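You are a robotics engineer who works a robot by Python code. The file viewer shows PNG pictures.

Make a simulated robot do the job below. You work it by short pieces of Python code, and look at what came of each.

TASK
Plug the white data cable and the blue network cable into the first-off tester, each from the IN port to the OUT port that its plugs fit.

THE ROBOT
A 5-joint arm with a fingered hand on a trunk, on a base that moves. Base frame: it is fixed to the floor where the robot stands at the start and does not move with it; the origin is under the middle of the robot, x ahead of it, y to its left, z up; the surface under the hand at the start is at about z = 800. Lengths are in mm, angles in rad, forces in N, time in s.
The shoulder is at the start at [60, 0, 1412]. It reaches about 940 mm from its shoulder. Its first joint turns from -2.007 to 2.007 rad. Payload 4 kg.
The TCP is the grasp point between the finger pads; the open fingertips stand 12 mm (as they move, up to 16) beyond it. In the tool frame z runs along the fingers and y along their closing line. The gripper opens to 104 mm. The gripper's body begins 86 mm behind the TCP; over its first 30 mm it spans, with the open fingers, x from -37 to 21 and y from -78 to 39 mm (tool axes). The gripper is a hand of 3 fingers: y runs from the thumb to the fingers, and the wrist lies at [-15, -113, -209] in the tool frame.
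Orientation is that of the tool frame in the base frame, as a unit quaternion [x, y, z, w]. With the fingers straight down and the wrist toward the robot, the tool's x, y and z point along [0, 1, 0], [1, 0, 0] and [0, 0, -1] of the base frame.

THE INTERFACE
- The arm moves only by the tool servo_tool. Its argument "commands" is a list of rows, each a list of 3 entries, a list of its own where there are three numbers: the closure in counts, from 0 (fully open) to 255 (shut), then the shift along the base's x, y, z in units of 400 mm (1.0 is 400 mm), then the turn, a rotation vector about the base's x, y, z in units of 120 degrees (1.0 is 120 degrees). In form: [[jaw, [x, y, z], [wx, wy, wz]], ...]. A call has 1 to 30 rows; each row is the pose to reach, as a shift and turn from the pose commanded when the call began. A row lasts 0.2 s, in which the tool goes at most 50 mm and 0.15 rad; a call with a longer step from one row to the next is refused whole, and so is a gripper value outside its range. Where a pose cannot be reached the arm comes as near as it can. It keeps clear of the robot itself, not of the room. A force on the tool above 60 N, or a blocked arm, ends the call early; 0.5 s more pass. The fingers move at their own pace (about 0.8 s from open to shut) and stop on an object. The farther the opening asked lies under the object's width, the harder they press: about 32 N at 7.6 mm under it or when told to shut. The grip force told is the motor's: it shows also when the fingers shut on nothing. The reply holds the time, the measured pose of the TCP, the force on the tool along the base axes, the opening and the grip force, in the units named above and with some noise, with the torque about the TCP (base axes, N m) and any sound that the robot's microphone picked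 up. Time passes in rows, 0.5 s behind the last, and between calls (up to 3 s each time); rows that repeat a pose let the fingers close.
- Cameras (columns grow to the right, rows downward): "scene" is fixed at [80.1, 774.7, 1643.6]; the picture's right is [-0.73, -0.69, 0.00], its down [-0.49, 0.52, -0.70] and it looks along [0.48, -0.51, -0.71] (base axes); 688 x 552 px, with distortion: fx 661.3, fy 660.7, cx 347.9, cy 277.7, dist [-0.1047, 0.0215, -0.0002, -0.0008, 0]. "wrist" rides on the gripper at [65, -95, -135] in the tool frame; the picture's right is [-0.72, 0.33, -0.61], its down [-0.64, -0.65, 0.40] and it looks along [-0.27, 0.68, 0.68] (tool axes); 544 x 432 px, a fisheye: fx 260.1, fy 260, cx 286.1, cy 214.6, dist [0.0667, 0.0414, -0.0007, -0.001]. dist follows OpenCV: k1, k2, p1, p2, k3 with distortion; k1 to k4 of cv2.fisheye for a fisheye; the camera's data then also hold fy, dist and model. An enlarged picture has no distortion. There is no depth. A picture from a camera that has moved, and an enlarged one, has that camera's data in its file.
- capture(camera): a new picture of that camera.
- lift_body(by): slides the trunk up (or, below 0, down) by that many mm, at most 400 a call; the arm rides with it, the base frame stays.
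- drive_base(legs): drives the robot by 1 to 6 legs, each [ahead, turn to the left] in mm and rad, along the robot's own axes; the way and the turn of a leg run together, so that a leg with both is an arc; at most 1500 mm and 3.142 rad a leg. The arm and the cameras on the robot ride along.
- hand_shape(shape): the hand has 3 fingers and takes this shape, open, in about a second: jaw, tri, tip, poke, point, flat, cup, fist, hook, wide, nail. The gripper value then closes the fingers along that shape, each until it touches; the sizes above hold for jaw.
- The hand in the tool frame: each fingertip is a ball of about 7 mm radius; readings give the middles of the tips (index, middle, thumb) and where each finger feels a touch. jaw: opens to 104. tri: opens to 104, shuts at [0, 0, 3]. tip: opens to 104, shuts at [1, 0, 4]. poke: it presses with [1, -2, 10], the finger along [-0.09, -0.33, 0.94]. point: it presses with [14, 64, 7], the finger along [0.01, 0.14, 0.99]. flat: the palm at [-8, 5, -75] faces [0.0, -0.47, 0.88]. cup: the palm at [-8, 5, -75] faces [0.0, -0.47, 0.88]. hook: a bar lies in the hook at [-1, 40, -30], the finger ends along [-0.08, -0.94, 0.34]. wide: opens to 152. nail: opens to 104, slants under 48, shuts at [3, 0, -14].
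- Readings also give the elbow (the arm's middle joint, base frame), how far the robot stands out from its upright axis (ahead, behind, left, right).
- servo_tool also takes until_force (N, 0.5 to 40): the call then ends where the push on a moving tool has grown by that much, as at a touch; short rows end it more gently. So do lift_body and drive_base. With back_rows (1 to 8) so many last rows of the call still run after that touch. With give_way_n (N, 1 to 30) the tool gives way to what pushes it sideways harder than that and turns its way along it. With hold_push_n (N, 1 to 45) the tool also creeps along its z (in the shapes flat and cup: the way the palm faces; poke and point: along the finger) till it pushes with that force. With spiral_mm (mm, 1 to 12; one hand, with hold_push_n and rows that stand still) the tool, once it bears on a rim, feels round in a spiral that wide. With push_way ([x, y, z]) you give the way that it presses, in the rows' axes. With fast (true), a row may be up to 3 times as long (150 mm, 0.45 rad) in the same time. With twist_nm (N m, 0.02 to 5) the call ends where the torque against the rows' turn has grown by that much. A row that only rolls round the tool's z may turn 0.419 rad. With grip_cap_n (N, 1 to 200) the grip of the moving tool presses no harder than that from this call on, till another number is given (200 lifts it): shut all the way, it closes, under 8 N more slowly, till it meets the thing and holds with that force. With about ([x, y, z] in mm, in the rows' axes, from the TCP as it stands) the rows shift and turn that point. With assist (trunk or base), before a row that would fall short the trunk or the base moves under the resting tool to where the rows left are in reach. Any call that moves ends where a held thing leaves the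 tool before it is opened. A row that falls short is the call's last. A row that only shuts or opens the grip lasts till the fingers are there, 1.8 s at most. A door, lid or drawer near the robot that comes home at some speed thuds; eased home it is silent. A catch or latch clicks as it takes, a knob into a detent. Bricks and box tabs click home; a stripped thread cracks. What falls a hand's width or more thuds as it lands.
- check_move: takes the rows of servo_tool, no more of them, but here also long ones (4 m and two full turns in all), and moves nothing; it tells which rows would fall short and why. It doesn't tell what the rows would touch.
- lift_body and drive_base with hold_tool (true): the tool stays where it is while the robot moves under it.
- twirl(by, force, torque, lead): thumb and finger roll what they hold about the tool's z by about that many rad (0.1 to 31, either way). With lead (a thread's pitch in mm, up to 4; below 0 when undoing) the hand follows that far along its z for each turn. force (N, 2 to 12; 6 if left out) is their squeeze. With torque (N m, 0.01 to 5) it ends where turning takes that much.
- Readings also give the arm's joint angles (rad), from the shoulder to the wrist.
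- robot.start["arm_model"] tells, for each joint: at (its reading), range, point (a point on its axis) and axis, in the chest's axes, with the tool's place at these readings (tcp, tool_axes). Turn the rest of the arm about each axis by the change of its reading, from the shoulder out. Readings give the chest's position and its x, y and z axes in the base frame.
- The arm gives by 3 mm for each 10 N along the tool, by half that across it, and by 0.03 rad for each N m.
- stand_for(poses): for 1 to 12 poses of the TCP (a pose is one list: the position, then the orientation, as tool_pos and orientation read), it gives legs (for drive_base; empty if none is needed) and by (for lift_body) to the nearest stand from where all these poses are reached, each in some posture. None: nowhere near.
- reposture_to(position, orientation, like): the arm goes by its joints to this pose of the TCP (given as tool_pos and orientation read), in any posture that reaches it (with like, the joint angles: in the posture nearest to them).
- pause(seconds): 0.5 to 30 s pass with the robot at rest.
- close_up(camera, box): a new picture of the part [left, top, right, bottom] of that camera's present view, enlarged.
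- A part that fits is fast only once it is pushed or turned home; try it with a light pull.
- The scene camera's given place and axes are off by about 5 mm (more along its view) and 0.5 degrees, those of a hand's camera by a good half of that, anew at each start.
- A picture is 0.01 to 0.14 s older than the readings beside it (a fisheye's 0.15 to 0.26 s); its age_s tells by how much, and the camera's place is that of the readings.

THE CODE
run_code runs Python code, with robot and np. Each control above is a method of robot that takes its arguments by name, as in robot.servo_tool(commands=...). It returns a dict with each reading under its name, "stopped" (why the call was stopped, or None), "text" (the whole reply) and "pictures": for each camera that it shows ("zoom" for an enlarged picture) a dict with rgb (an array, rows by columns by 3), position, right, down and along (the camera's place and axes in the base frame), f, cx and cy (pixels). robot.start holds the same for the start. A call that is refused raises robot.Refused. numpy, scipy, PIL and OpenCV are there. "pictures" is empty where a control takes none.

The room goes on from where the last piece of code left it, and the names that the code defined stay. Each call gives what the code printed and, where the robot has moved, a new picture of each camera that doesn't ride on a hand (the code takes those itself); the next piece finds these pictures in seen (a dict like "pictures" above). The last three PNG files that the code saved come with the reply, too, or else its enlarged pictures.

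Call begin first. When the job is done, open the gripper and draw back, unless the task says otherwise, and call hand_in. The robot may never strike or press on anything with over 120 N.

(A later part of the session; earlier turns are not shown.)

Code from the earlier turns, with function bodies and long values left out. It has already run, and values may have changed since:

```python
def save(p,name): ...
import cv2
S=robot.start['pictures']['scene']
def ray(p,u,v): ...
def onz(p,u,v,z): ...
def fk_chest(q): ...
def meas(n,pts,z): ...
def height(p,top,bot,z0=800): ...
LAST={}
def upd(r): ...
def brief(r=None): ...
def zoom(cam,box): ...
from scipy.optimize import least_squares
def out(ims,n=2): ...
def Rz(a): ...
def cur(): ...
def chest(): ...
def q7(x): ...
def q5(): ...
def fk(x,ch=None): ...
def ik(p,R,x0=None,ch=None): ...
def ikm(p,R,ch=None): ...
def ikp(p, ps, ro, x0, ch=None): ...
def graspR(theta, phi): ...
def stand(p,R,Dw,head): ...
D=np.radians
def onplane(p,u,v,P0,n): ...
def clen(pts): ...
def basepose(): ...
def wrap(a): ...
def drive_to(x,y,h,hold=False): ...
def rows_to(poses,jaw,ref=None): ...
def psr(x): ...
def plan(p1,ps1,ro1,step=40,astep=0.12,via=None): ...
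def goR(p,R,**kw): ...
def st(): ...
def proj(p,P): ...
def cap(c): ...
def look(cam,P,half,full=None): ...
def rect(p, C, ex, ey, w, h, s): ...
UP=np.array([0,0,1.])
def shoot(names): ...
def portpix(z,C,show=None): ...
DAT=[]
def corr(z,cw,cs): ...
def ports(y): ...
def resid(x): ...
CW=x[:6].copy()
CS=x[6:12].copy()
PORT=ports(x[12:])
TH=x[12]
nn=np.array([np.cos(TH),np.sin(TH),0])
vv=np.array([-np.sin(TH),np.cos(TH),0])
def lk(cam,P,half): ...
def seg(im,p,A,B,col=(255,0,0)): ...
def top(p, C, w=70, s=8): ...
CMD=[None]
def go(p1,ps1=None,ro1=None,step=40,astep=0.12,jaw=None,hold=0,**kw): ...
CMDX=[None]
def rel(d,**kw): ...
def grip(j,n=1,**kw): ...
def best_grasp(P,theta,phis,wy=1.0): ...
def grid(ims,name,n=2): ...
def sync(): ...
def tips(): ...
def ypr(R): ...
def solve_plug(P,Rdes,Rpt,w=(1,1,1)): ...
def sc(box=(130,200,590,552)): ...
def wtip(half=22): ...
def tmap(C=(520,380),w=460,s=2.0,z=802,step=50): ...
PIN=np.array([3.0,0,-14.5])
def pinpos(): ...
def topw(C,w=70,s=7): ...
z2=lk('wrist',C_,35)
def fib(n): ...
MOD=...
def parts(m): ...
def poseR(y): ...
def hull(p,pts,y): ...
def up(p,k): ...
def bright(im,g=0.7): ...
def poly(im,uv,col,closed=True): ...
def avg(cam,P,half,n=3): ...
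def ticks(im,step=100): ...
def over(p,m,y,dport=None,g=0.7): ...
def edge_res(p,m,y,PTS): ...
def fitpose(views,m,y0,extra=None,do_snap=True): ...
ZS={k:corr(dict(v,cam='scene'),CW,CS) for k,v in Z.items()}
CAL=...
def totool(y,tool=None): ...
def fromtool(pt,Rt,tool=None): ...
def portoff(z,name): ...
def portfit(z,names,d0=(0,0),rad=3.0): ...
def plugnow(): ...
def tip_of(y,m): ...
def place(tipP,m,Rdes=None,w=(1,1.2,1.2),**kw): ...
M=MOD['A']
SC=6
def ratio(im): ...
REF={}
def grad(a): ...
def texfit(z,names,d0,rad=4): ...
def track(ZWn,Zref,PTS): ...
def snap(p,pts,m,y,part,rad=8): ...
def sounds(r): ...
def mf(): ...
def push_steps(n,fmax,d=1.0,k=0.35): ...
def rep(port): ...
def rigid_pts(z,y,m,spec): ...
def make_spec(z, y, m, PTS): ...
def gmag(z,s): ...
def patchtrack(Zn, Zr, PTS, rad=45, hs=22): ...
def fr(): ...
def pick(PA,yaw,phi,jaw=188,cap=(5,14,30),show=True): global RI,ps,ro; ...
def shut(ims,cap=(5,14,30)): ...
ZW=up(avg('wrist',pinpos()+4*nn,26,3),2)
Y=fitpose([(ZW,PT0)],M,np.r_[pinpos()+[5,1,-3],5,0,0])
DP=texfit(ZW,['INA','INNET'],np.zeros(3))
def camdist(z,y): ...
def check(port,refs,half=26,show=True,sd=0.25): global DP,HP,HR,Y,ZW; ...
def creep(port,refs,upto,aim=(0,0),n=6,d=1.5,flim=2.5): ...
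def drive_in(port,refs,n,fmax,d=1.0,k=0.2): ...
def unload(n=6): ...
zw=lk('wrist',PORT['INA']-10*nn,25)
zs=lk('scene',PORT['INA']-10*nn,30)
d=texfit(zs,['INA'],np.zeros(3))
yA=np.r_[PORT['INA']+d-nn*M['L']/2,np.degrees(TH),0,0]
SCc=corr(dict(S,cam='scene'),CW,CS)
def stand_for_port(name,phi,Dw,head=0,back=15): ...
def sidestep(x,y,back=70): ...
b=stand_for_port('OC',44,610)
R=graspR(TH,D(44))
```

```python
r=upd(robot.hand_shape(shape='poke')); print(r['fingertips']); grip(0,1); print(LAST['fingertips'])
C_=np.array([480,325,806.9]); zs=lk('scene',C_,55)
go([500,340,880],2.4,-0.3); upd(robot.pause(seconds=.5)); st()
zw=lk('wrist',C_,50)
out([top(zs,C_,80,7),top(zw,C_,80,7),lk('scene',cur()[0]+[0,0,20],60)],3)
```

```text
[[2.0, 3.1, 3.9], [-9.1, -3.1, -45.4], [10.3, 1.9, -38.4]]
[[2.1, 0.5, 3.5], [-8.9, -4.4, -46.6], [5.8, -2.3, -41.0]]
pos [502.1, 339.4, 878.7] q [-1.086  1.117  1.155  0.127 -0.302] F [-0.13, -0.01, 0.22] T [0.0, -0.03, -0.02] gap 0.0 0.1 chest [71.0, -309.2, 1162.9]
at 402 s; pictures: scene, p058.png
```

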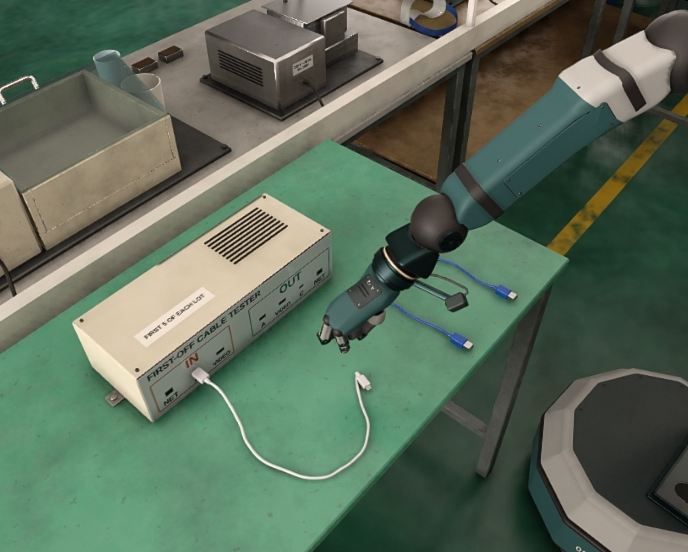

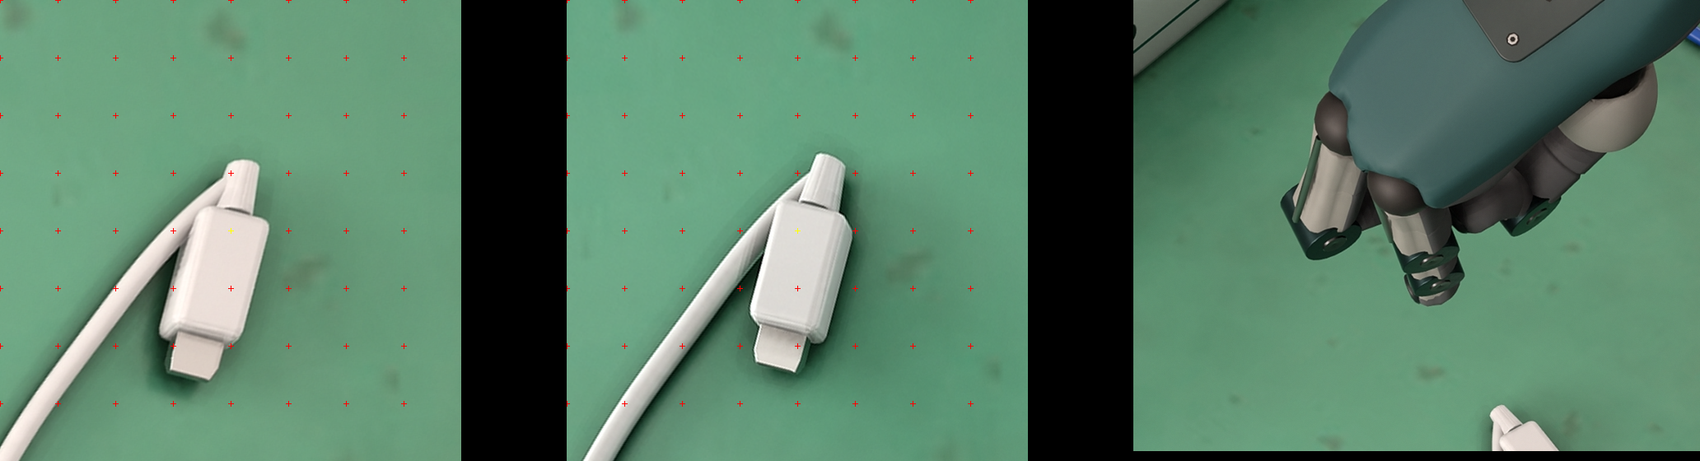

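```python
BALL=np.array([2,0.5,3.5])
def ballpos(): p,R=cur(); return p+R@BALL
def ball_down(P,ps_=2.05,ro_=0.0):
    x,e=ikp(np.array([P[0],P[1],812.]),ps_,ro_,q5()); R=fk(x)[1]; T=np.array([P[0],P[1],807.])-R@BALL
    go(T+[0,0,45],ps_,ro_,step=25); sync(); go(T+[0,0,14],ps_,ro_,step=12); rel(np.r_[0.7*(np.array(P)-ballpos()[:2]),0])
    rel([0,0,-20],step=1.5,until_force=2); print('ball',ballpos().round(1),LAST.get('touch')); rel([0,0,0.8])
def sweep(pts,step=4):
    for P in pts:
        if CMD[0] is None: rel([0,0,0])
        b=CMD[0][0]+CMD[0][1]@BALL; r=rel([P[0]-b[0],P[1]-b[1],0],step=step,until_force=6)
        if r['stopped']: break
def arc(J,t0,t1,r=26,off=12,n=None):
    n=n or int(abs(t1-t0)/20)+2; s=np.sign(t1-t0)
    return [np.array(J)+r*np.array([np.cos(t),np.sin(t)])+s*off*np.array([np.sin(t),-np.cos(t)]) for t in np.radians(np.linspace(t0,t1,n))]
ball_down([452,341])
im0=topw([480,325,806.9],90,6)
sweep([[461,338]]+arc([493,320],180,270,r=28))
upd(robot.pause(seconds=.5)); print(ballpos())
out([im0,topw([490,310,806.9],90,6),lk('scene',[490,310,807],50)],3)
```

```text
STOP stopped in row 15: the force on the tool changed by as much as was asked; the commanded pose now lies on the row's line, as far along as the tool got
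ball [452.6 341.3 805.3] [[2.0, -2.7, 7.6], None, None]
[481.41456727 291.61050621 805.85324958]
at 417 s; pictures: scene, p059.png
```

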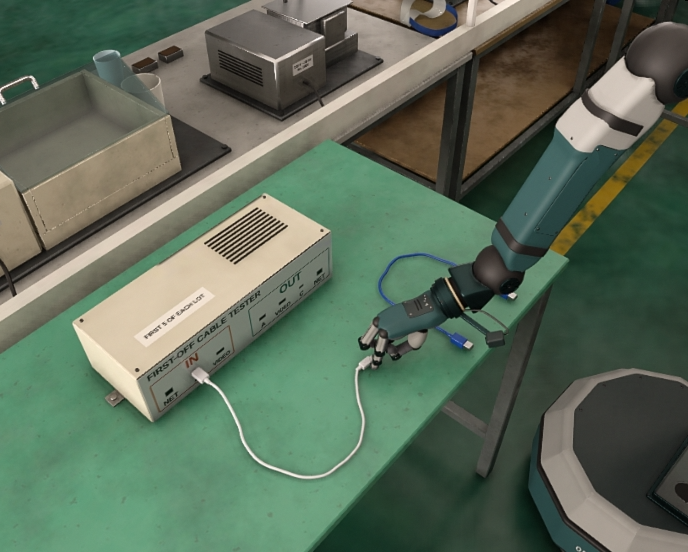

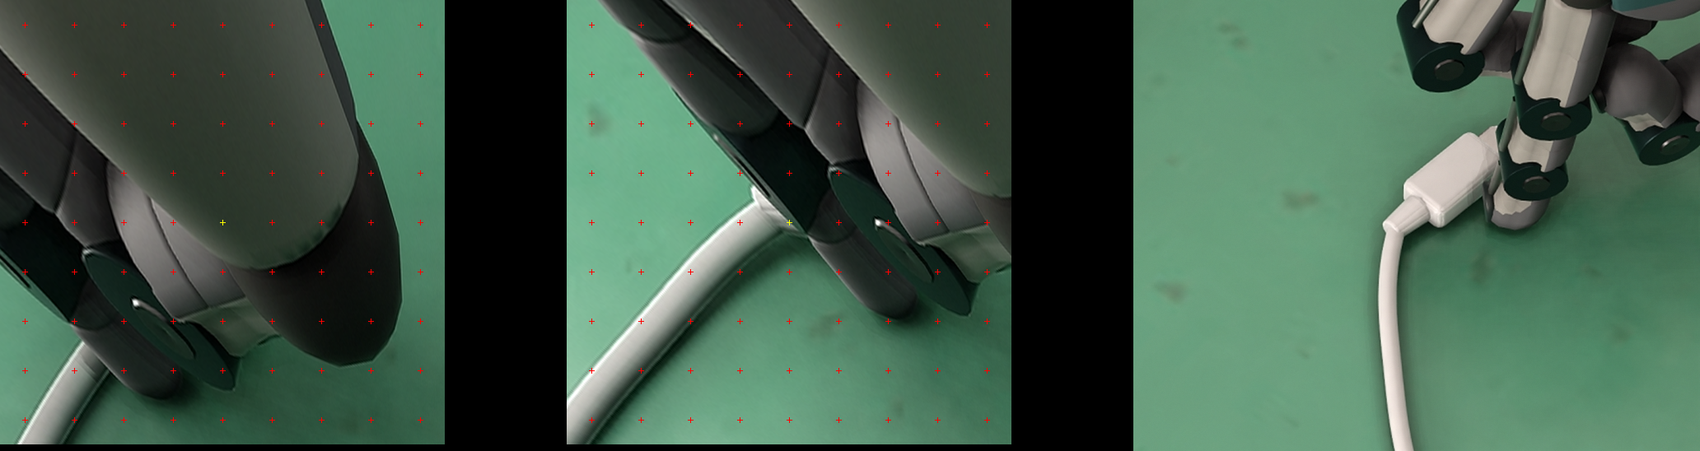

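```python
sweep(arc([494,313],275,366,r=26,off=11.5)); print(ballpos())
rel([0,-5,0]); rel([0,0,50],step=15); rel([0,-100,30])
C_=np.array([510,315,806.9]); out([top(lk('scene',C_,55),C_,80,7)],1)
```

```text
[520.33105339 304.13719434 807.15312591]
at 427 s; pictures: scene, p060.png
```

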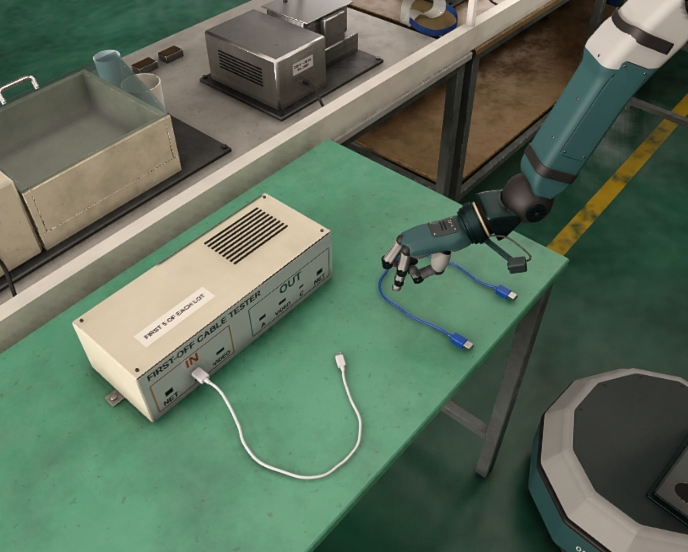

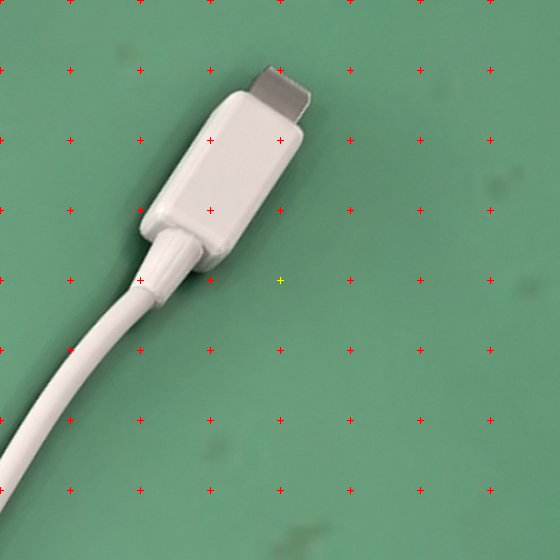

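```python
ball_down([528,299])
sweep(arc([510,334],-32,14,r=31,off=10.5,n=5),step=3); print(ballpos())
rel([0,-5,0]); rel([0,0,50],step=15); rel([0,-100,30])
C_=np.array([525,335,806.9]); out([top(lk('scene',C_,55),C_,80,7)],1)
```

```text
STOP stopped in row 11: the force on the tool changed by as much as was asked; the commanded pose now lies on the row's line, as far along as the tool got
ball [529.7 300.2 805.5] [[2.1, -3.8, 7.8], None, None]
[543.7213945  329.44040895 806.15799822]
at 441 s; pictures: scene, p061.png
```

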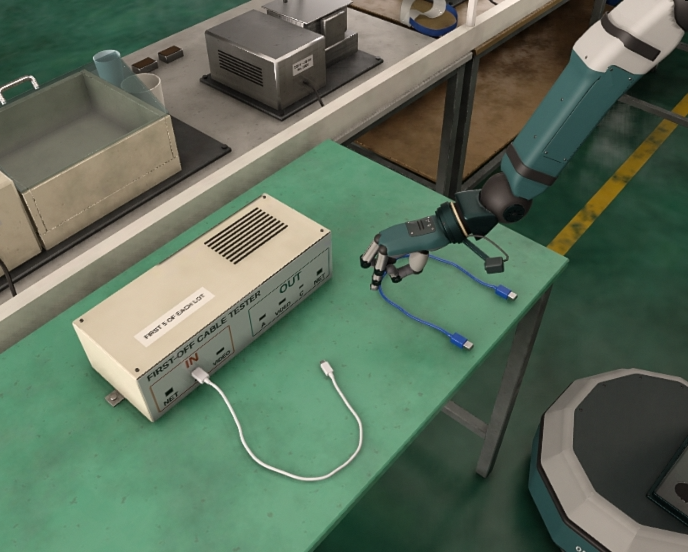

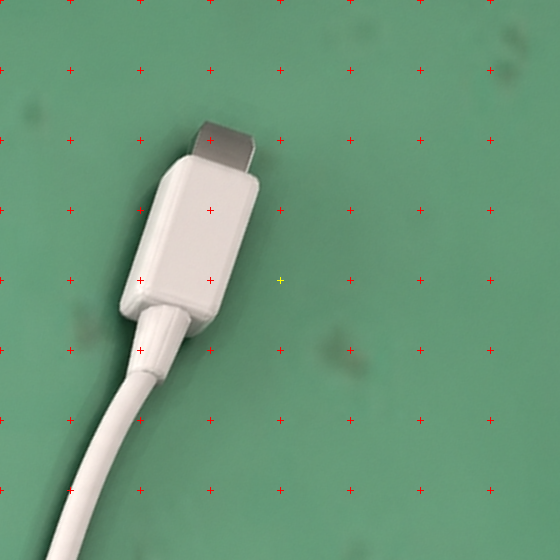

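```python
ball_down([516,369])
sweep([[514,343]],step=3); print(ballpos())
rel([0,5,0]); rel([0,0,50],step=15); rel([0,-120,30])
C_=np.array([525,335,806.9]); out([top(lk('scene',C_,55),C_,80,7)],1)
```

```text
STOP stopped in row 13: the force on the tool changed by as much as was asked; the commanded pose now lies on the row's line, as far along as the tool got
ball [517.  369.9 806.3] [[1.7, -1.5, 7.5], None, None]
[512.73887052 343.71920635 807.25571322]
at 454 s; pictures: scene, p062.png
```

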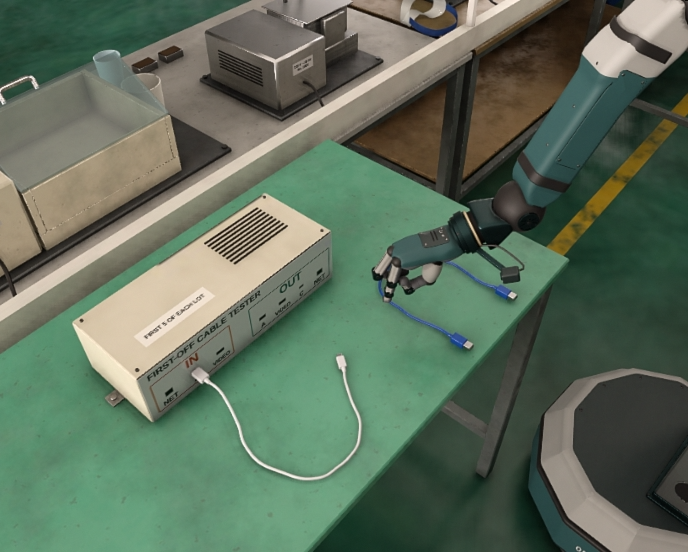

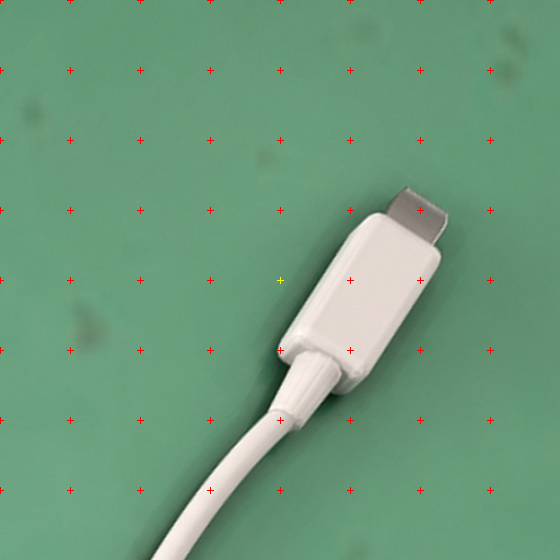

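```python
ball_down([526,298])
sweep([[535,315],[541,332],[544,358],[545,388]],step=4); print(ballpos())
rel([0,-6,0]); rel([0,0,50],step=15); rel([0,-150,30])
C_=np.array([535,390,806.9]); out([top(lk('scene',C_,55),C_,80,7)],1)
```

```text
STOP stopped in row 12: the force on the tool changed by as much as was asked; the commanded pose now lies on the row's line, as far along as the tool got
ball [524.9 297.6 804.4] [[2.8, -1.1, 8.5], None, None]
[545.22491411 386.69516618 806.53683643]
at 471 s; pictures: scene, p063.png
```

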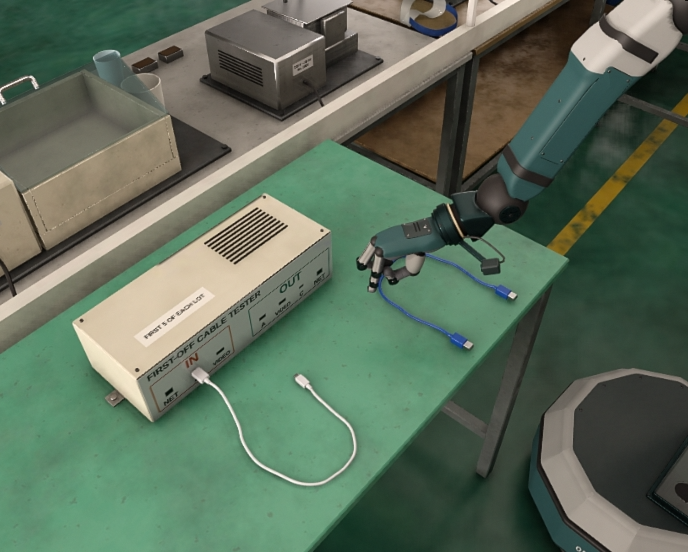

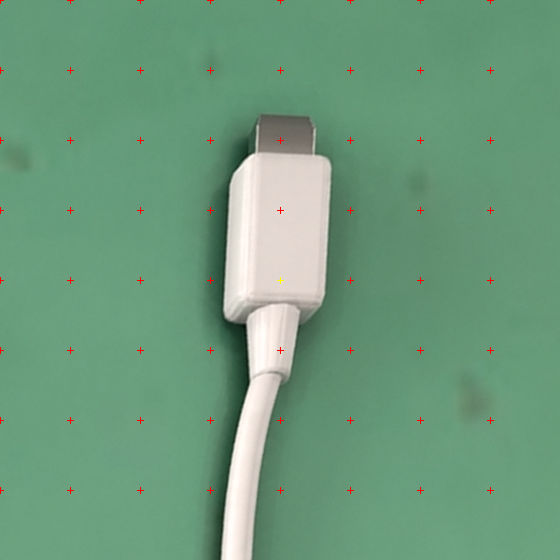

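```python
ball_down([550,370])
sweep([[549,395],[546,425]],step=4); print(ballpos())
rel([0,-12,0],step=3); rel([0,0,50],step=15); rel([0,-170,30])
C_=np.array([540,420,806.9]); out([top(lk('scene',C_,55),C_,80,7)],1)
```

```text
STOP stopped in row 14: the force on the tool changed by as much as was asked; the commanded pose now lies on the row's line, as far along as the tool got
ball [549.1 369.5 806.4] [[1.9, -2.7, 7.8], None, None]
[546.85476849 424.0886641  806.54776096]
at 486 s; pictures: scene, p064.png
```

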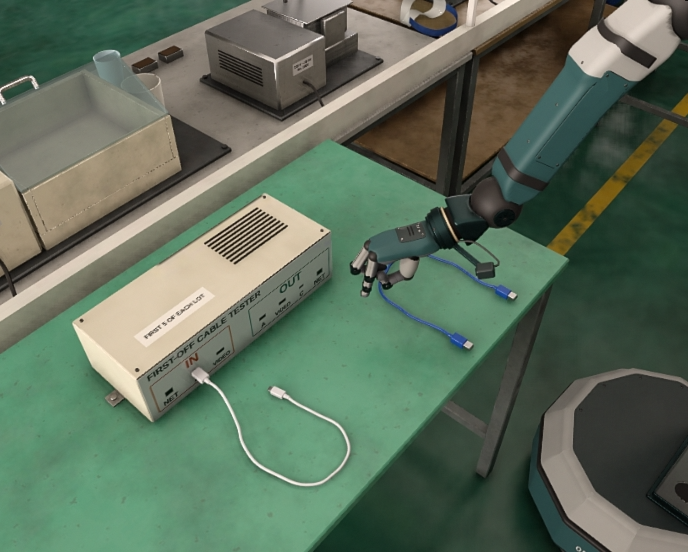

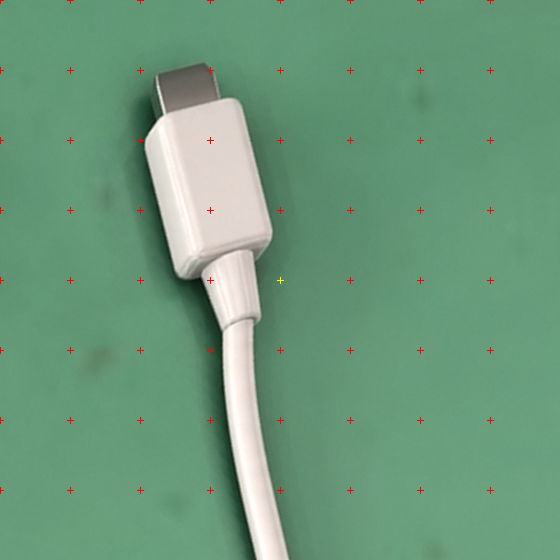

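```python
PC=np.array([552,428,807.5]); c,Rc=chest()
for dx in [0,25,45]:
  for zc in [1163,1100,1050]:
    for phi in [42,45]:
        R=graspR(D(13.5),D(phi)); x_,e,er=ikm(PC-R@PIN,R,(np.array([c[0]+dx,c[1],zc]),Rc)); print(dx,zc,phi,x_.round(2),round(e,1),er.round(1))
```

```text
0 1163 42 [-1.11  1.78  0.22  0.08 -1.  ] 6.3 [ 6.2 -4.2 -0.2]
0 1163 45 [-1.11  1.78  0.22  0.06 -1.03] 5.4 [ 5.3 -2.9  0.8]
0 1100 42 [-1.11  1.66  0.22  0.3  -0.99] 0.7 [ 0.9 -1.  -0.4]
0 1100 45 [-1.11  1.61  0.32  0.24 -1.02] 0.0 [0.2 0.4 0.6]
0 1050 42 [-1.11  1.47  0.44  0.3  -0.99] 0.0 [-0.2 -0.3 -0.5]
0 1050 45 [-1.11  1.43  0.54  0.2  -1.02] 0.0 [0.2 0.4 0.6]
25 1163 42 [-1.13  1.76  0.22  0.18 -0.98] 1.8 [ 2.5 -1.1  0.6]
25 1163 45 [-1.13  1.76  0.22  0.17 -1.01] 0.8 [1.6 0.4 1.6]
25 1100 42 [-1.13  1.5   0.52  0.18 -0.97] 0.0 [0.2 0.3 0.5]
25 1100 45 [-1.13  1.47  0.6   0.1  -1.  ] 0.1 [0.5 1.  1.6]
25 1050 42 [-1.13  1.36  0.65  0.19 -0.97] 0.0 [0.2 0.3 0.5]
25 1050 45 [-1.13  1.34  0.71  0.12 -1.  ] 0.1 [0.5 1.  1.6]
45 1163 42 [-1.15  1.67  0.37  0.16 -0.96] 0.1 [0.4 0.8 1.2]
45 1163 45 [-1.15  1.63  0.48  0.07 -0.99] 0.2 [0.8 1.5 2.3]
45 1100 42 [-1.15  1.43  0.66  0.11 -0.96] 0.1 [0.4 0.8 1.2]
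45 1100 45 [-1.15  1.41  0.72  0.04 -0.99] 0.2 [0.8 1.5 2.3]
45 1050 42 [-1.15  1.31  0.76  0.14 -0.96] 0.1 [0.4 0.8 1.2]
45 1050 45 [-1.15  1.29  0.81  0.07 -0.99] 0.2 [0.8 1.5 2.3]
at 486 s; pictures: none, as the robot has not moved
```

```python
r=upd(robot.lift_body(by=-120,hold_tool=True)); print(r['stopped']); CMD[0]=None; CMDX[0]=None; st()
upd(robot.hand_shape(shape='nail')); grip(190,1,grip_cap_n=8)
R=graspR(D(13.5),D(44)); xi,e,er=ikm(PC-R@PIN,R); ps,ro=psr(xi); RI=fk(xi)[1]; print(xi,er)
go(PC+[-10,-30,70]-RI@PIN,ps,ro,step=25); sync(); go(PC+[0,0,38]-RI@PIN,ps,ro,step=12); upd(robot.pause(seconds=.5)); st()
C_=np.array([554,429,806.9]); out([topw(C_,50,10),wtip(40)])
```

```text
None
pos [544.9, 241.7, 890.5] q [-0.944  0.946  1.703 -0.599  0.003] F [0.6, -1.2, -0.2] T [-0.02, -0.01, 0.0] gap 0.0 0.0 chest [70.8, -308.3, 1157.6]
[-1.10632883  1.77058664  0.22        0.09149326 -1.01645193] [ 4.96567301 -2.92507562  0.44548587]
pos [560.8, 431.3, 836.9] q [-1.11   1.585  0.483  0.014 -1.018] F [-0.2, 0.14, -0.17] T [0.03, 0.02, 0.03] gap 27.0 0.0 chest [70.8, -308.2, 1157.6]
at 496 s; pictures: scene, p065.png
```

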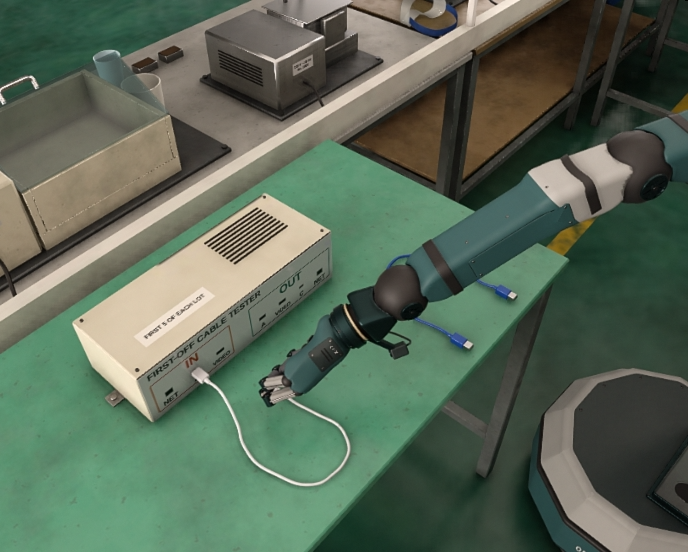

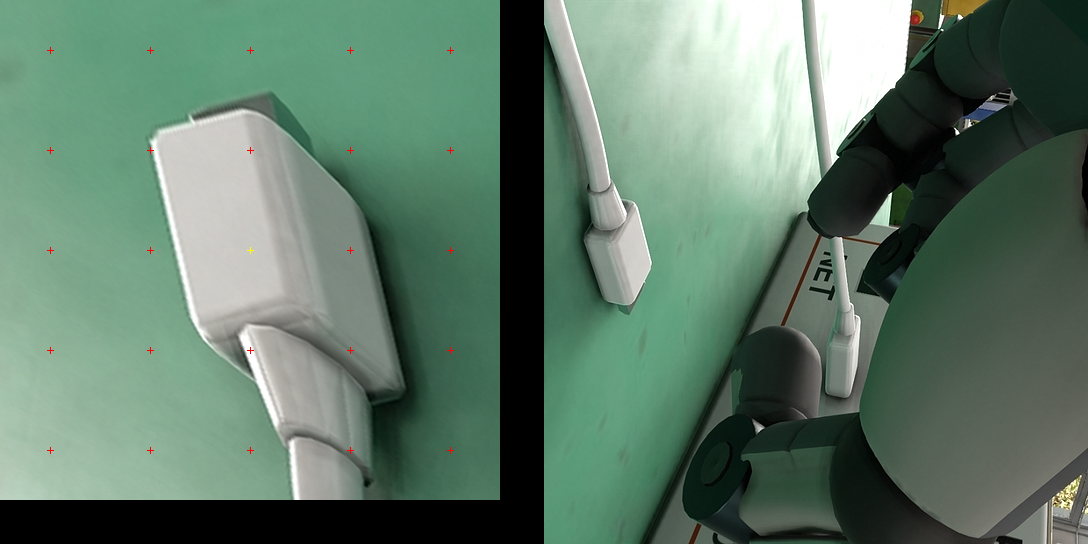

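```python
rel([-10,-15,30],step=15)
r=upd(robot.lift_body(by=-115,hold_tool=True)); print(r['text']); CMD[0]=None; CMDX[0]=None
```

```text
clock: 499.0
tool_pos: [552.8, 414.6, 869.0]
orientation: [-0.1, 0.907, 0.083, 0.4]
contact_force: [0.9, -0.1, 0.0]
torque: [0.01, -0.01, 0.0]
finger_gap: 27.0
finger_force: 0.0
shape: nail
fingertips: [[1.5, 20.7, -13.5], [-8.9, -4.4, -46.6], [1.9, -20.4, -15.1]]
joint angles: [-1.11, 1.127, 0.0, 0.962, 0.0, -0.007, -1.018]
elbow: [284.3, -27.8, 1156.1]
trunk travel left (down, up): [-556.0, 434.0]
robot x, y, heading: [72.4, -306.8, -0.041]
stands out: [468.0, 286.0, 792.0, 326.0]
chest position: [70.1, -308.5, 1043.0]
chest axes: [[0.9993, -0.0384, 0.0], [0.0384, 0.9993, -0.0002], [0.0, 0.0002, 1.0]]
at 499 s; pictures: scene
```

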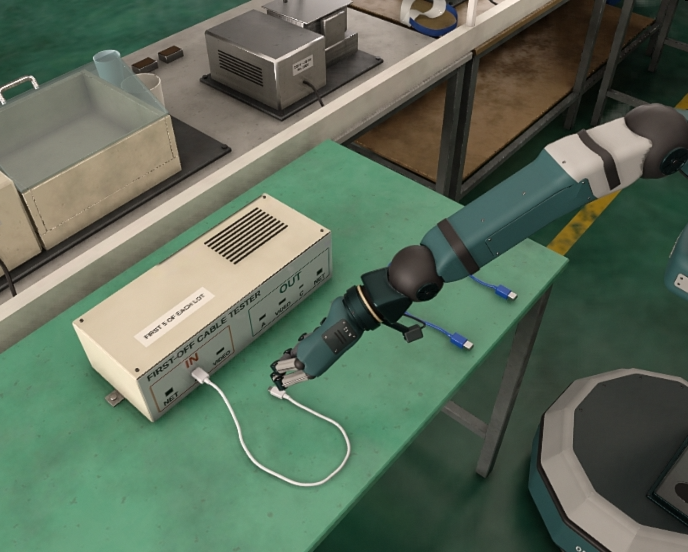

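```python
ims=pick(np.array([553,428,807.5]),13.2,44,jaw=195)
ims=shut(ims)
rel([0,0,14],step=4); upd(robot.pause(seconds=1)); st(); tips(); ims.append(wtip(25))
out(ims,3)
```

```text
hand ypr [13.5  0.2  0.2] q [-1.1   1.43  0.52  0.24 -1.01]
STOP stopped in row 11: the force on the tool changed by as much as was asked; the commanded pose now lies on the row's line, as far along as the tool got
[551.5 427.3 807. ]
tips [2.4, 18.5, -14.1] [1.6, -19.8, -14.7] touch [None, None, [7.1, -15.3, -8.0]]
pos [563.4, 429.9, 799.1] q [-1.107  1.421  0.527  0.234 -1.005] F [0.03, 0.01, 2.9] T [-0.03, 0.03, 0.04] gap 8.1 4.9 chest [69.9, -308.7, 1043.0]
tips [3.1, 9.7, -13.1] [1.8, -14.1, -15.9] touch [[3.3, 4.4, -9.7], None, [2.7, -8.3, -11.0]]
pos [563.9, 431.5, 799.7] q [-1.107  1.421  0.527  0.234 -1.005] F [-0.57, 0.09, 3.2] T [-0.01, 0.02, 0.0] gap 7.0 29.8 chest [69.9, -308.7, 1043.0]
tips [2.5, 9.5, -13.4] [2.2, -13.0, -15.2] touch [[0.2, 5.1, -7.6], None, [0.2, -7.8, -9.1]]
pos [565.8, 431.5, 812.6] q [-1.105  1.396  0.538  0.248 -1.005] F [0.09, 0.19, -0.21] T [0.01, 0.01, 0.01] gap 5.9 13.3 chest [70.1, -308.4, 1043.0]
tips [3.3, 9.1, -12.6] [2.2, -13.8, -14.9] touch [[-0.2, 3.6, -8.7], None, [1.2, -7.3, -9.3]]
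at 511 s; pictures: scene, p066.png
```

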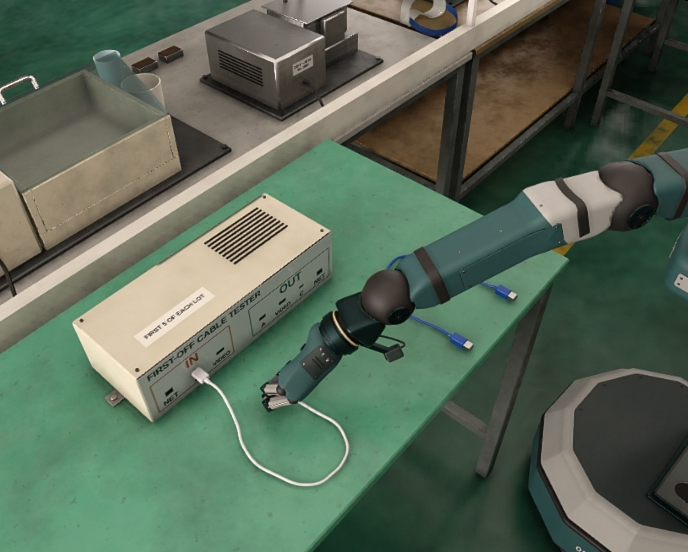

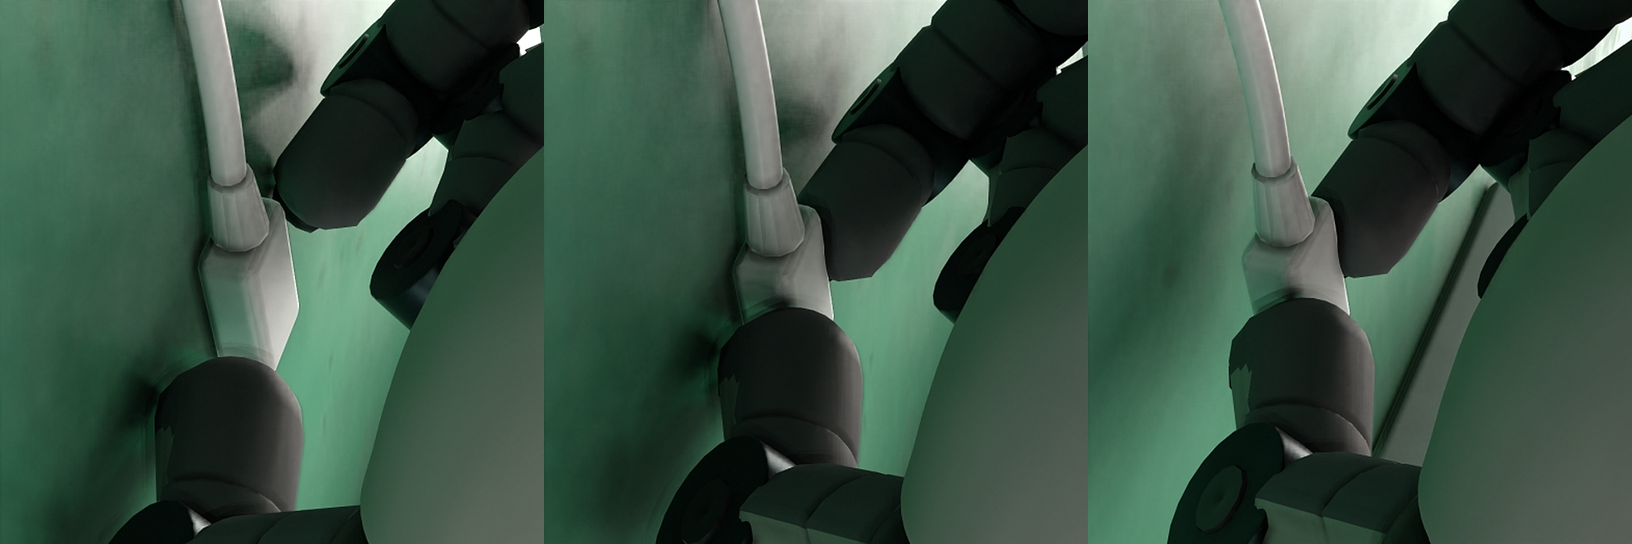

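```python
R=graspR(TH,D(44)); xi,e,er=ikm(PORT['OC']-40*nn-R@PIN,R); ps,ro=psr(xi); RI=fk(xi)[1]; print(er)
go(np.array([580,350,835])-RI@PIN,ps,ro,step=10); st(); tips()
go(PORT['OC']-42*nn+3*UP-RI@PIN,ps,ro,step=10); upd(robot.pause(seconds=1)); st(); tips()
ZW=up(avg('wrist',pinpos()+2*nn,20,3),2); M=MOD['C']
out([ticks(bright(ZW['rgb']))],1)
```

```text
[0.44056546 0.5385558  0.92459277]
pos [594.3, 348.8, 826.7] q [-1.026  1.108  1.075 -0.002 -0.998] F [-0.1, -0.7, 0.9] T [0.02, -0.01, -0.04] gap 5.9 13.4 chest [70.2, -308.6, 1043.0]
tips [3.3, 9.1, -12.6] [2.8, -13.7, -14.7] touch [[-0.1, 4.0, -9.1], None, [0.4, -8.2, -10.6]]
pos [631.8, 270.7, 832.0] q [-0.927  0.981  1.312 -0.106 -0.998] F [0.07, -0.03, -0.33] T [0.01, -0.03, 0.02] gap 5.9 13.3 chest [70.1, -308.5, 1043.0]
tips [3.3, 9.1, -12.6] [1.9, -12.3, -14.8] touch [[-0.1, 4.4, -8.4], None, [0.0, -8.6, -9.8]]
at 516 s; pictures: scene, p067.png
```

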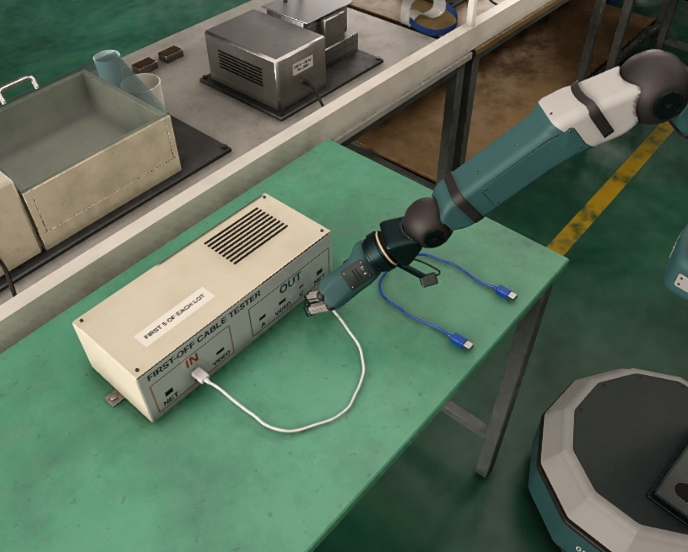

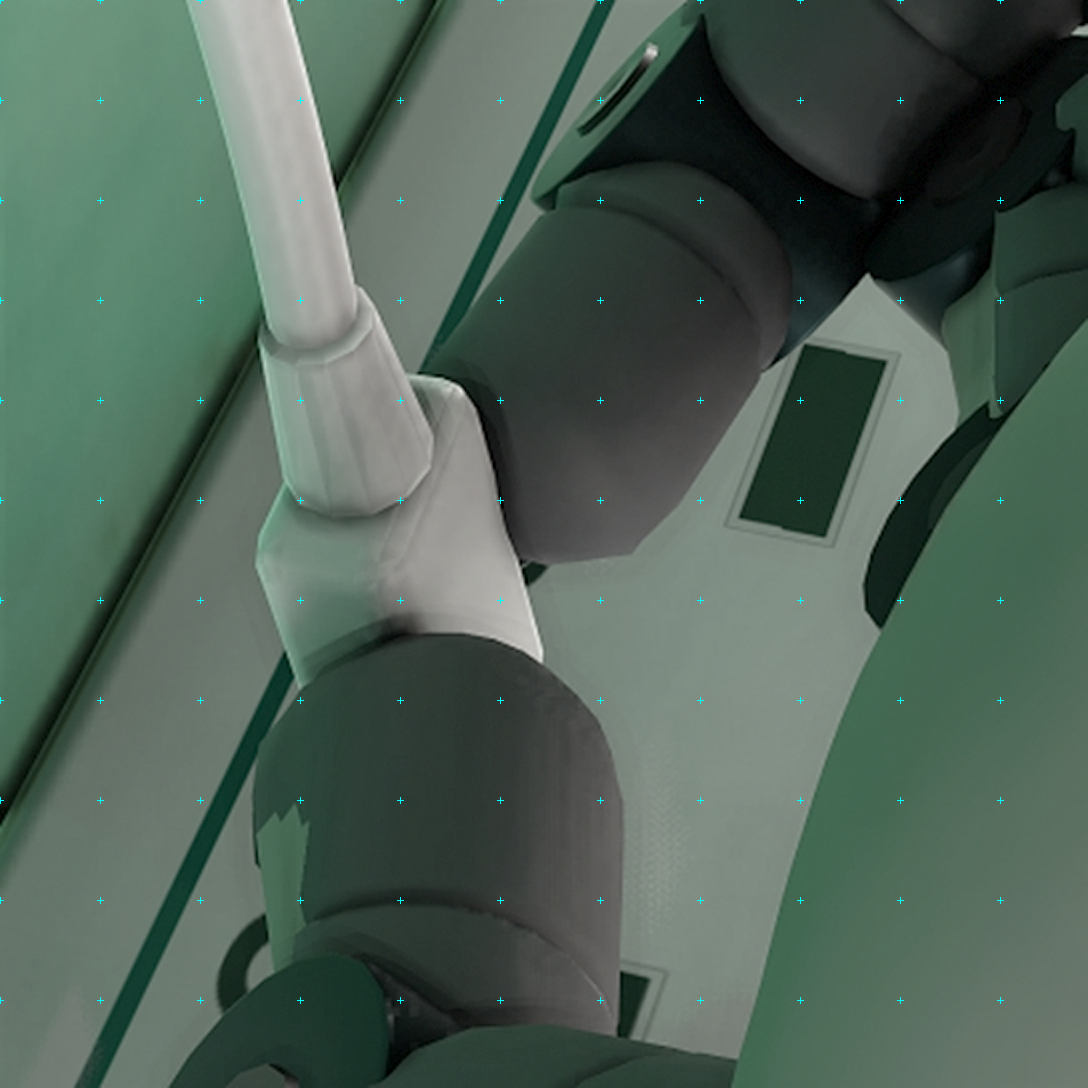

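```python
ZC=up(ims[0],2); ZC2=up(z2,2)
out([ticks(bright(ZC['rgb']))[200:850,250:750],ticks(bright(ZC2['rgb'],.9))[400:800,250:850]])
```

```text
at 516 s; pictures: p068.png
```

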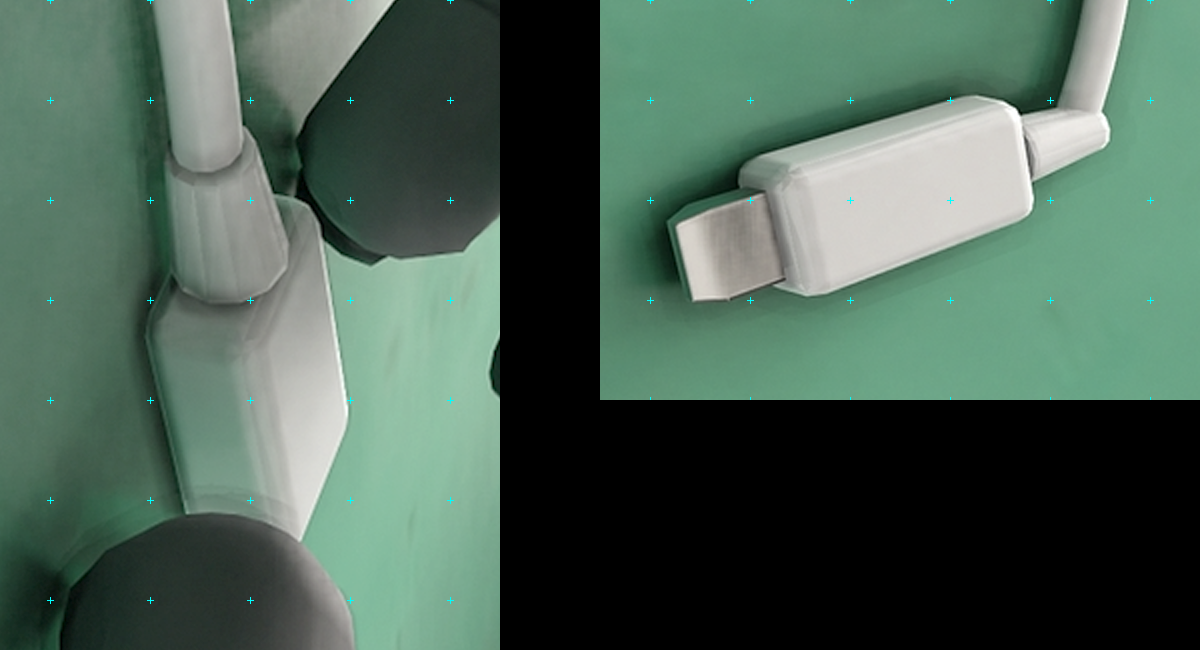

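```python
def off(PTS,dx,dy): return {k:np.array(v,float)+[dx,dy] for k,v in PTS.items()}
V1=off(dict(body=[(167,285),(155,308),(148,345),(158,390),(172,450),(183,500),(283,196),(298,200),(321,232),(330,290),(338,345),(346,395),(340,440),(322,488),(307,527),(313,212)],
  sleeve=[(168,180),(172,225),(175,265),(262,165),(274,205),(285,238),(195,298),(225,303),(260,294),(250,132)]),250,200)
V2=off(dict(body=[(770,152),(830,136),(900,115),(955,99),(995,99),(1023,130),(1029,170),(1033,200),(1010,223),(950,246),(880,271),(825,292),(790,291),(742,172)],
  shell=[(720,193),(695,203),(669,230),(678,270),(710,300),(750,292),(772,285)],sleeve=[(1045,111),(1080,110),(1108,125),(1085,157),(1050,173)]),250-600,400)
V3={k:np.array(v,float) for k,v in CAL['C'][1].items()}
views=[(ZC,V1),(ZC2,V2),(ZS['C'],V3)]
def fit_dims(m0,views,poses,keys,sdz=(1,1,.3)):
    nk=len(keys); v=np.r_[[m0[k] for k in keys],np.ravel(poses)].astype(float); v0=v.copy()
    def unp(v):
        m=dict(m0); m.update(zip(keys,v[:nk])); return m,[np.r_[v[nk+4*i:nk+4*i+4],0,0] for i in range(len(views))]
    for it in range(3):
        def f(v):
            m,ys=unp(v); return np.r_[np.concatenate([edge_res(p,m,y,P) for (p,P),y in zip(views,ys)])/0.07,(v[:nk]-v0[:nk])/1.5,[(y[2]-m['H']/2-800.2)/s for y,s in zip(ys,sdz)]]
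        v=least_squares(f,v,loss='soft_l1').x; m,ys=unp(v)
        if it==0: views=[(p,{k:snap(p,w,m,y,k,4) for k,w in P.items()}) for (p,P),y in zip(views,ys)]
    print({k:round(float(m[k]),2) for k in keys},[y[:4].round(1) for y in ys],[edge_res(p,m,y,P).std().round(2) for (p,P),y in zip(views,ys)]); return m,ys
mC,ys=fit_dims(MOD['C'],views,[[556,430,803.5,13],[456,359,803.5,-112],[441,362.3,803.5,182.5]],['L','W','H','r','sl','vl','v0','v1'])
M=mC
PT0=dict(body=[(279,497),(267,522),(259,575),(272,612),(286,648),(297,677),(415,374),(435,377),(452,381),(473,402),(525,582),(533,615),(541,648)],
 sleeve=[(262,360),(272,415),(282,468),(383,322),(402,365),(424,415),(312,510),(345,518),(385,509),(420,483),(365,292)])
ZW0=ZW
Y=fitpose([(ZW,PT0)],M,np.r_[pinpos()+[4,0,-4],2,-5,0]); HP,HR=totool(Y); print(HP,camdist(ZW,Y))
# reference for the VIDEO port next to C
for name in ['OV']:
    st_=[]
    for n,z,uv,_ in DAT:
        if n!=name or z['cam']!='wrist': continue
        zz=corr(z,CW,CS); C=onplane(zz,*uv,PORT[name],nn)
        im=rect(zz,C-7*UP,-vv,UP,50,46,SC); a=ratio(im); a[cv2.dilate((im.sum(2)==0).astype(np.uint8),np.ones((9,9)))>0]=np.nan; st_.append(a-np.nanmedian(a))
    REF[name]=np.nan_to_num(np.nanmedian(st_,0))
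for nm in (['OC'],['OV'],['OC','OV']): DP=texfit(ZW,nm,np.zeros(3))
rep('OC')
out([over(ZC,M,ys[0])[200:850,250:750],over(ZC2,M,ys[1])[400:800,250:850],over(ZW,M,Y,DP)[200:1088,150:950]],3)
```

```text
{'L': 21.85, 'W': 12.5, 'H': 7.42, 'r': 1.81, 'sl': 6.57, 'vl': 8.93, 'v0': 3.46, 'v1': 2.57} [array([557. , 431.3, 805.9,  12.8]), array([ 454.8,  359. ,  804.8, -110.4]), array([440.9, 362.5, 803.9, 182.3])] [np.float64(0.06), np.float64(0.13), np.float64(0.21)]
pose [625.13 268.47 837.27   1.79  -4.53  -1.62] sd [0.96 0.9  0.52 0.92 0.67 1.09] rms 0.023
[ 1.3090422  -1.84901857 -8.48987772] 166.56363482886582
 tex ['OC'] dv -1.23 dz 2.21 score 911
 tex ['OV'] dv -2.45 dz 1.96 score 1107
 tex ['OC', 'OV'] dv -2.34 dz 2.10 score 1782
tip: depth -18.98 left 0.01 up -3.89 | at mouth left -0.05 up -2.39 | yaw err -0.2 pitch -4.5 roll -1.6
at 516 s; pictures: p069.png
```

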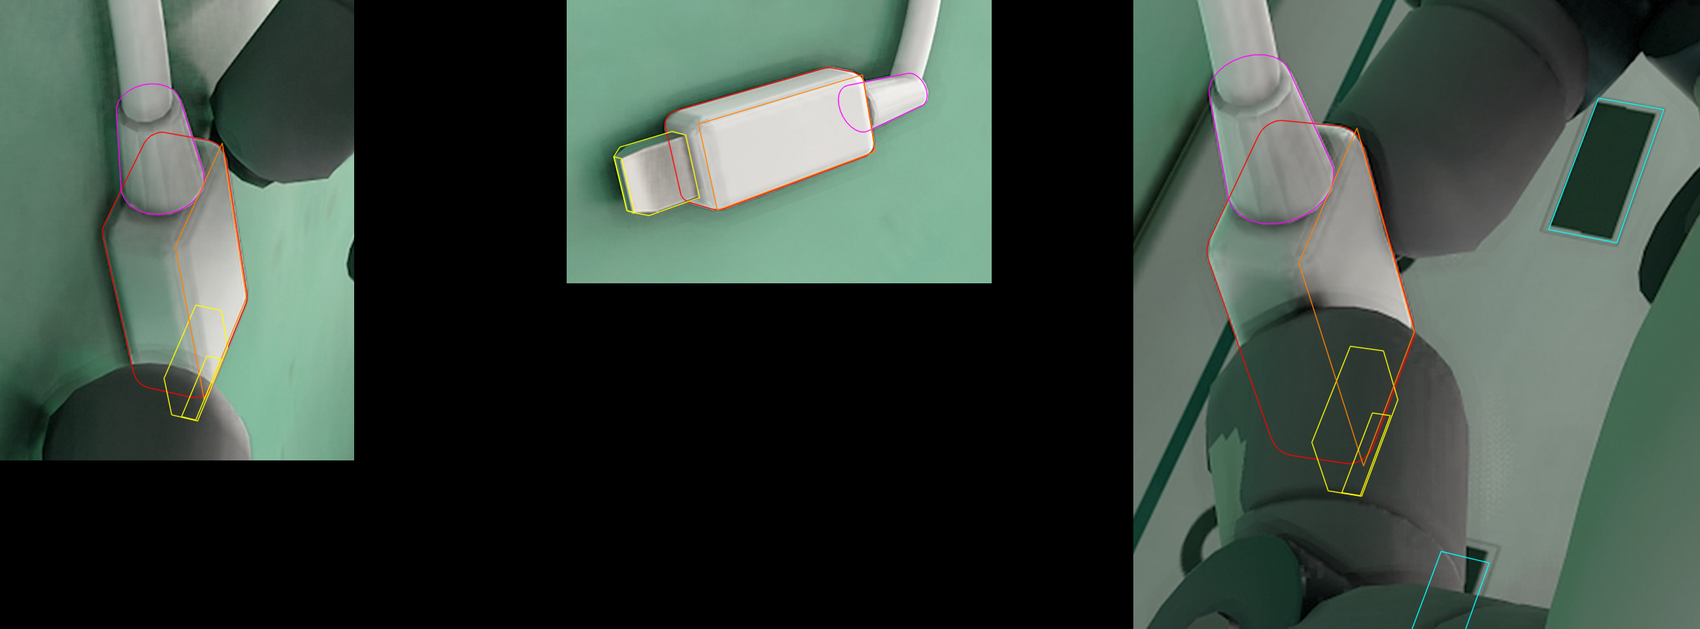

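```python
import io,contextlib
for name in ['OA','INV']:
    st_=[]
    for n,z,uv,_ in DAT:
        if n!=name or z['cam']!='wrist': continue
        zz=corr(z,CW,CS); C=onplane(zz,*uv,PORT[name],nn)
        im=rect(zz,C-7*UP,-vv,UP,50,46,SC); a=ratio(im); a[cv2.dilate((im.sum(2)==0).astype(np.uint8),np.ones((9,9)))>0]=np.nan; st_.append(a-np.nanmedian(a))
    REF[name]=np.nan_to_num(np.nanmedian(st_,0))
def tex1(z,name,d0,rad=4):
    with contextlib.redirect_stdout(io.StringIO()) as b: d=texfit(z,[name],d0,rad)
    return d,float(b.getvalue().split()[-1])
def facefit(zs,d0,sdn=10,verbose=True,rad=4):
    d=np.array(d0,float)
    for it in range(2):
        O=[(n,z)+tex1(z,n,d,rad if it==0 else 2) for n,z in zs]
        def f(T):
            o=[]
            for n,z,di,sc in O:
                P=PORT[n]+T; c=z['position']; Q=c+(P-c)*((PORT[n]+di-c)@nn)/((P-c)@nn); e=Q-PORT[n]-di
                w=min(1,sc/1200)**2/0.1; o+=[w*(e@vv),w*e[2]]
            return np.r_[o,((T-d0)@nn)/sdn]
        s=least_squares(f,d,loss='soft_l1'); d=s.x
    if verbose: print(' face dn %.2f dv %.2f dz %.2f'%(d@nn,d@vv,d[2]),[(o[0],int(o[3])) for o in O],(s.fun[:-1]*0.1).round(2))
    return d
rel(-12*nn+14*UP,step=5); upd(robot.pause(seconds=.5))
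names=['OA','OV','OC','ONET']; f=cap('wrist')
zz=[(n,corr(look('wrist',PORT[n]-7*UP,28,f),CW,CS)) for n in names]
DP=facefit(zz,np.array([3,1,1.]),rad=6)
out([bright(rect(z,PORT[n]+DP-7*UP,-vv,UP,50,46,SC)) for n,z in zz]+[f['rgb']],5)
```

```text
face dn 1.98 dv 0.36 dz -0.38 [('OA', 2298), ('OV', 1651), ('OC', 1835), ('ONET', 4669)] [-0.03  0.21  0.18  0.06 -0.2  -0.06  0.03 -0.24]
at 518 s; pictures: scene, p070.png
```

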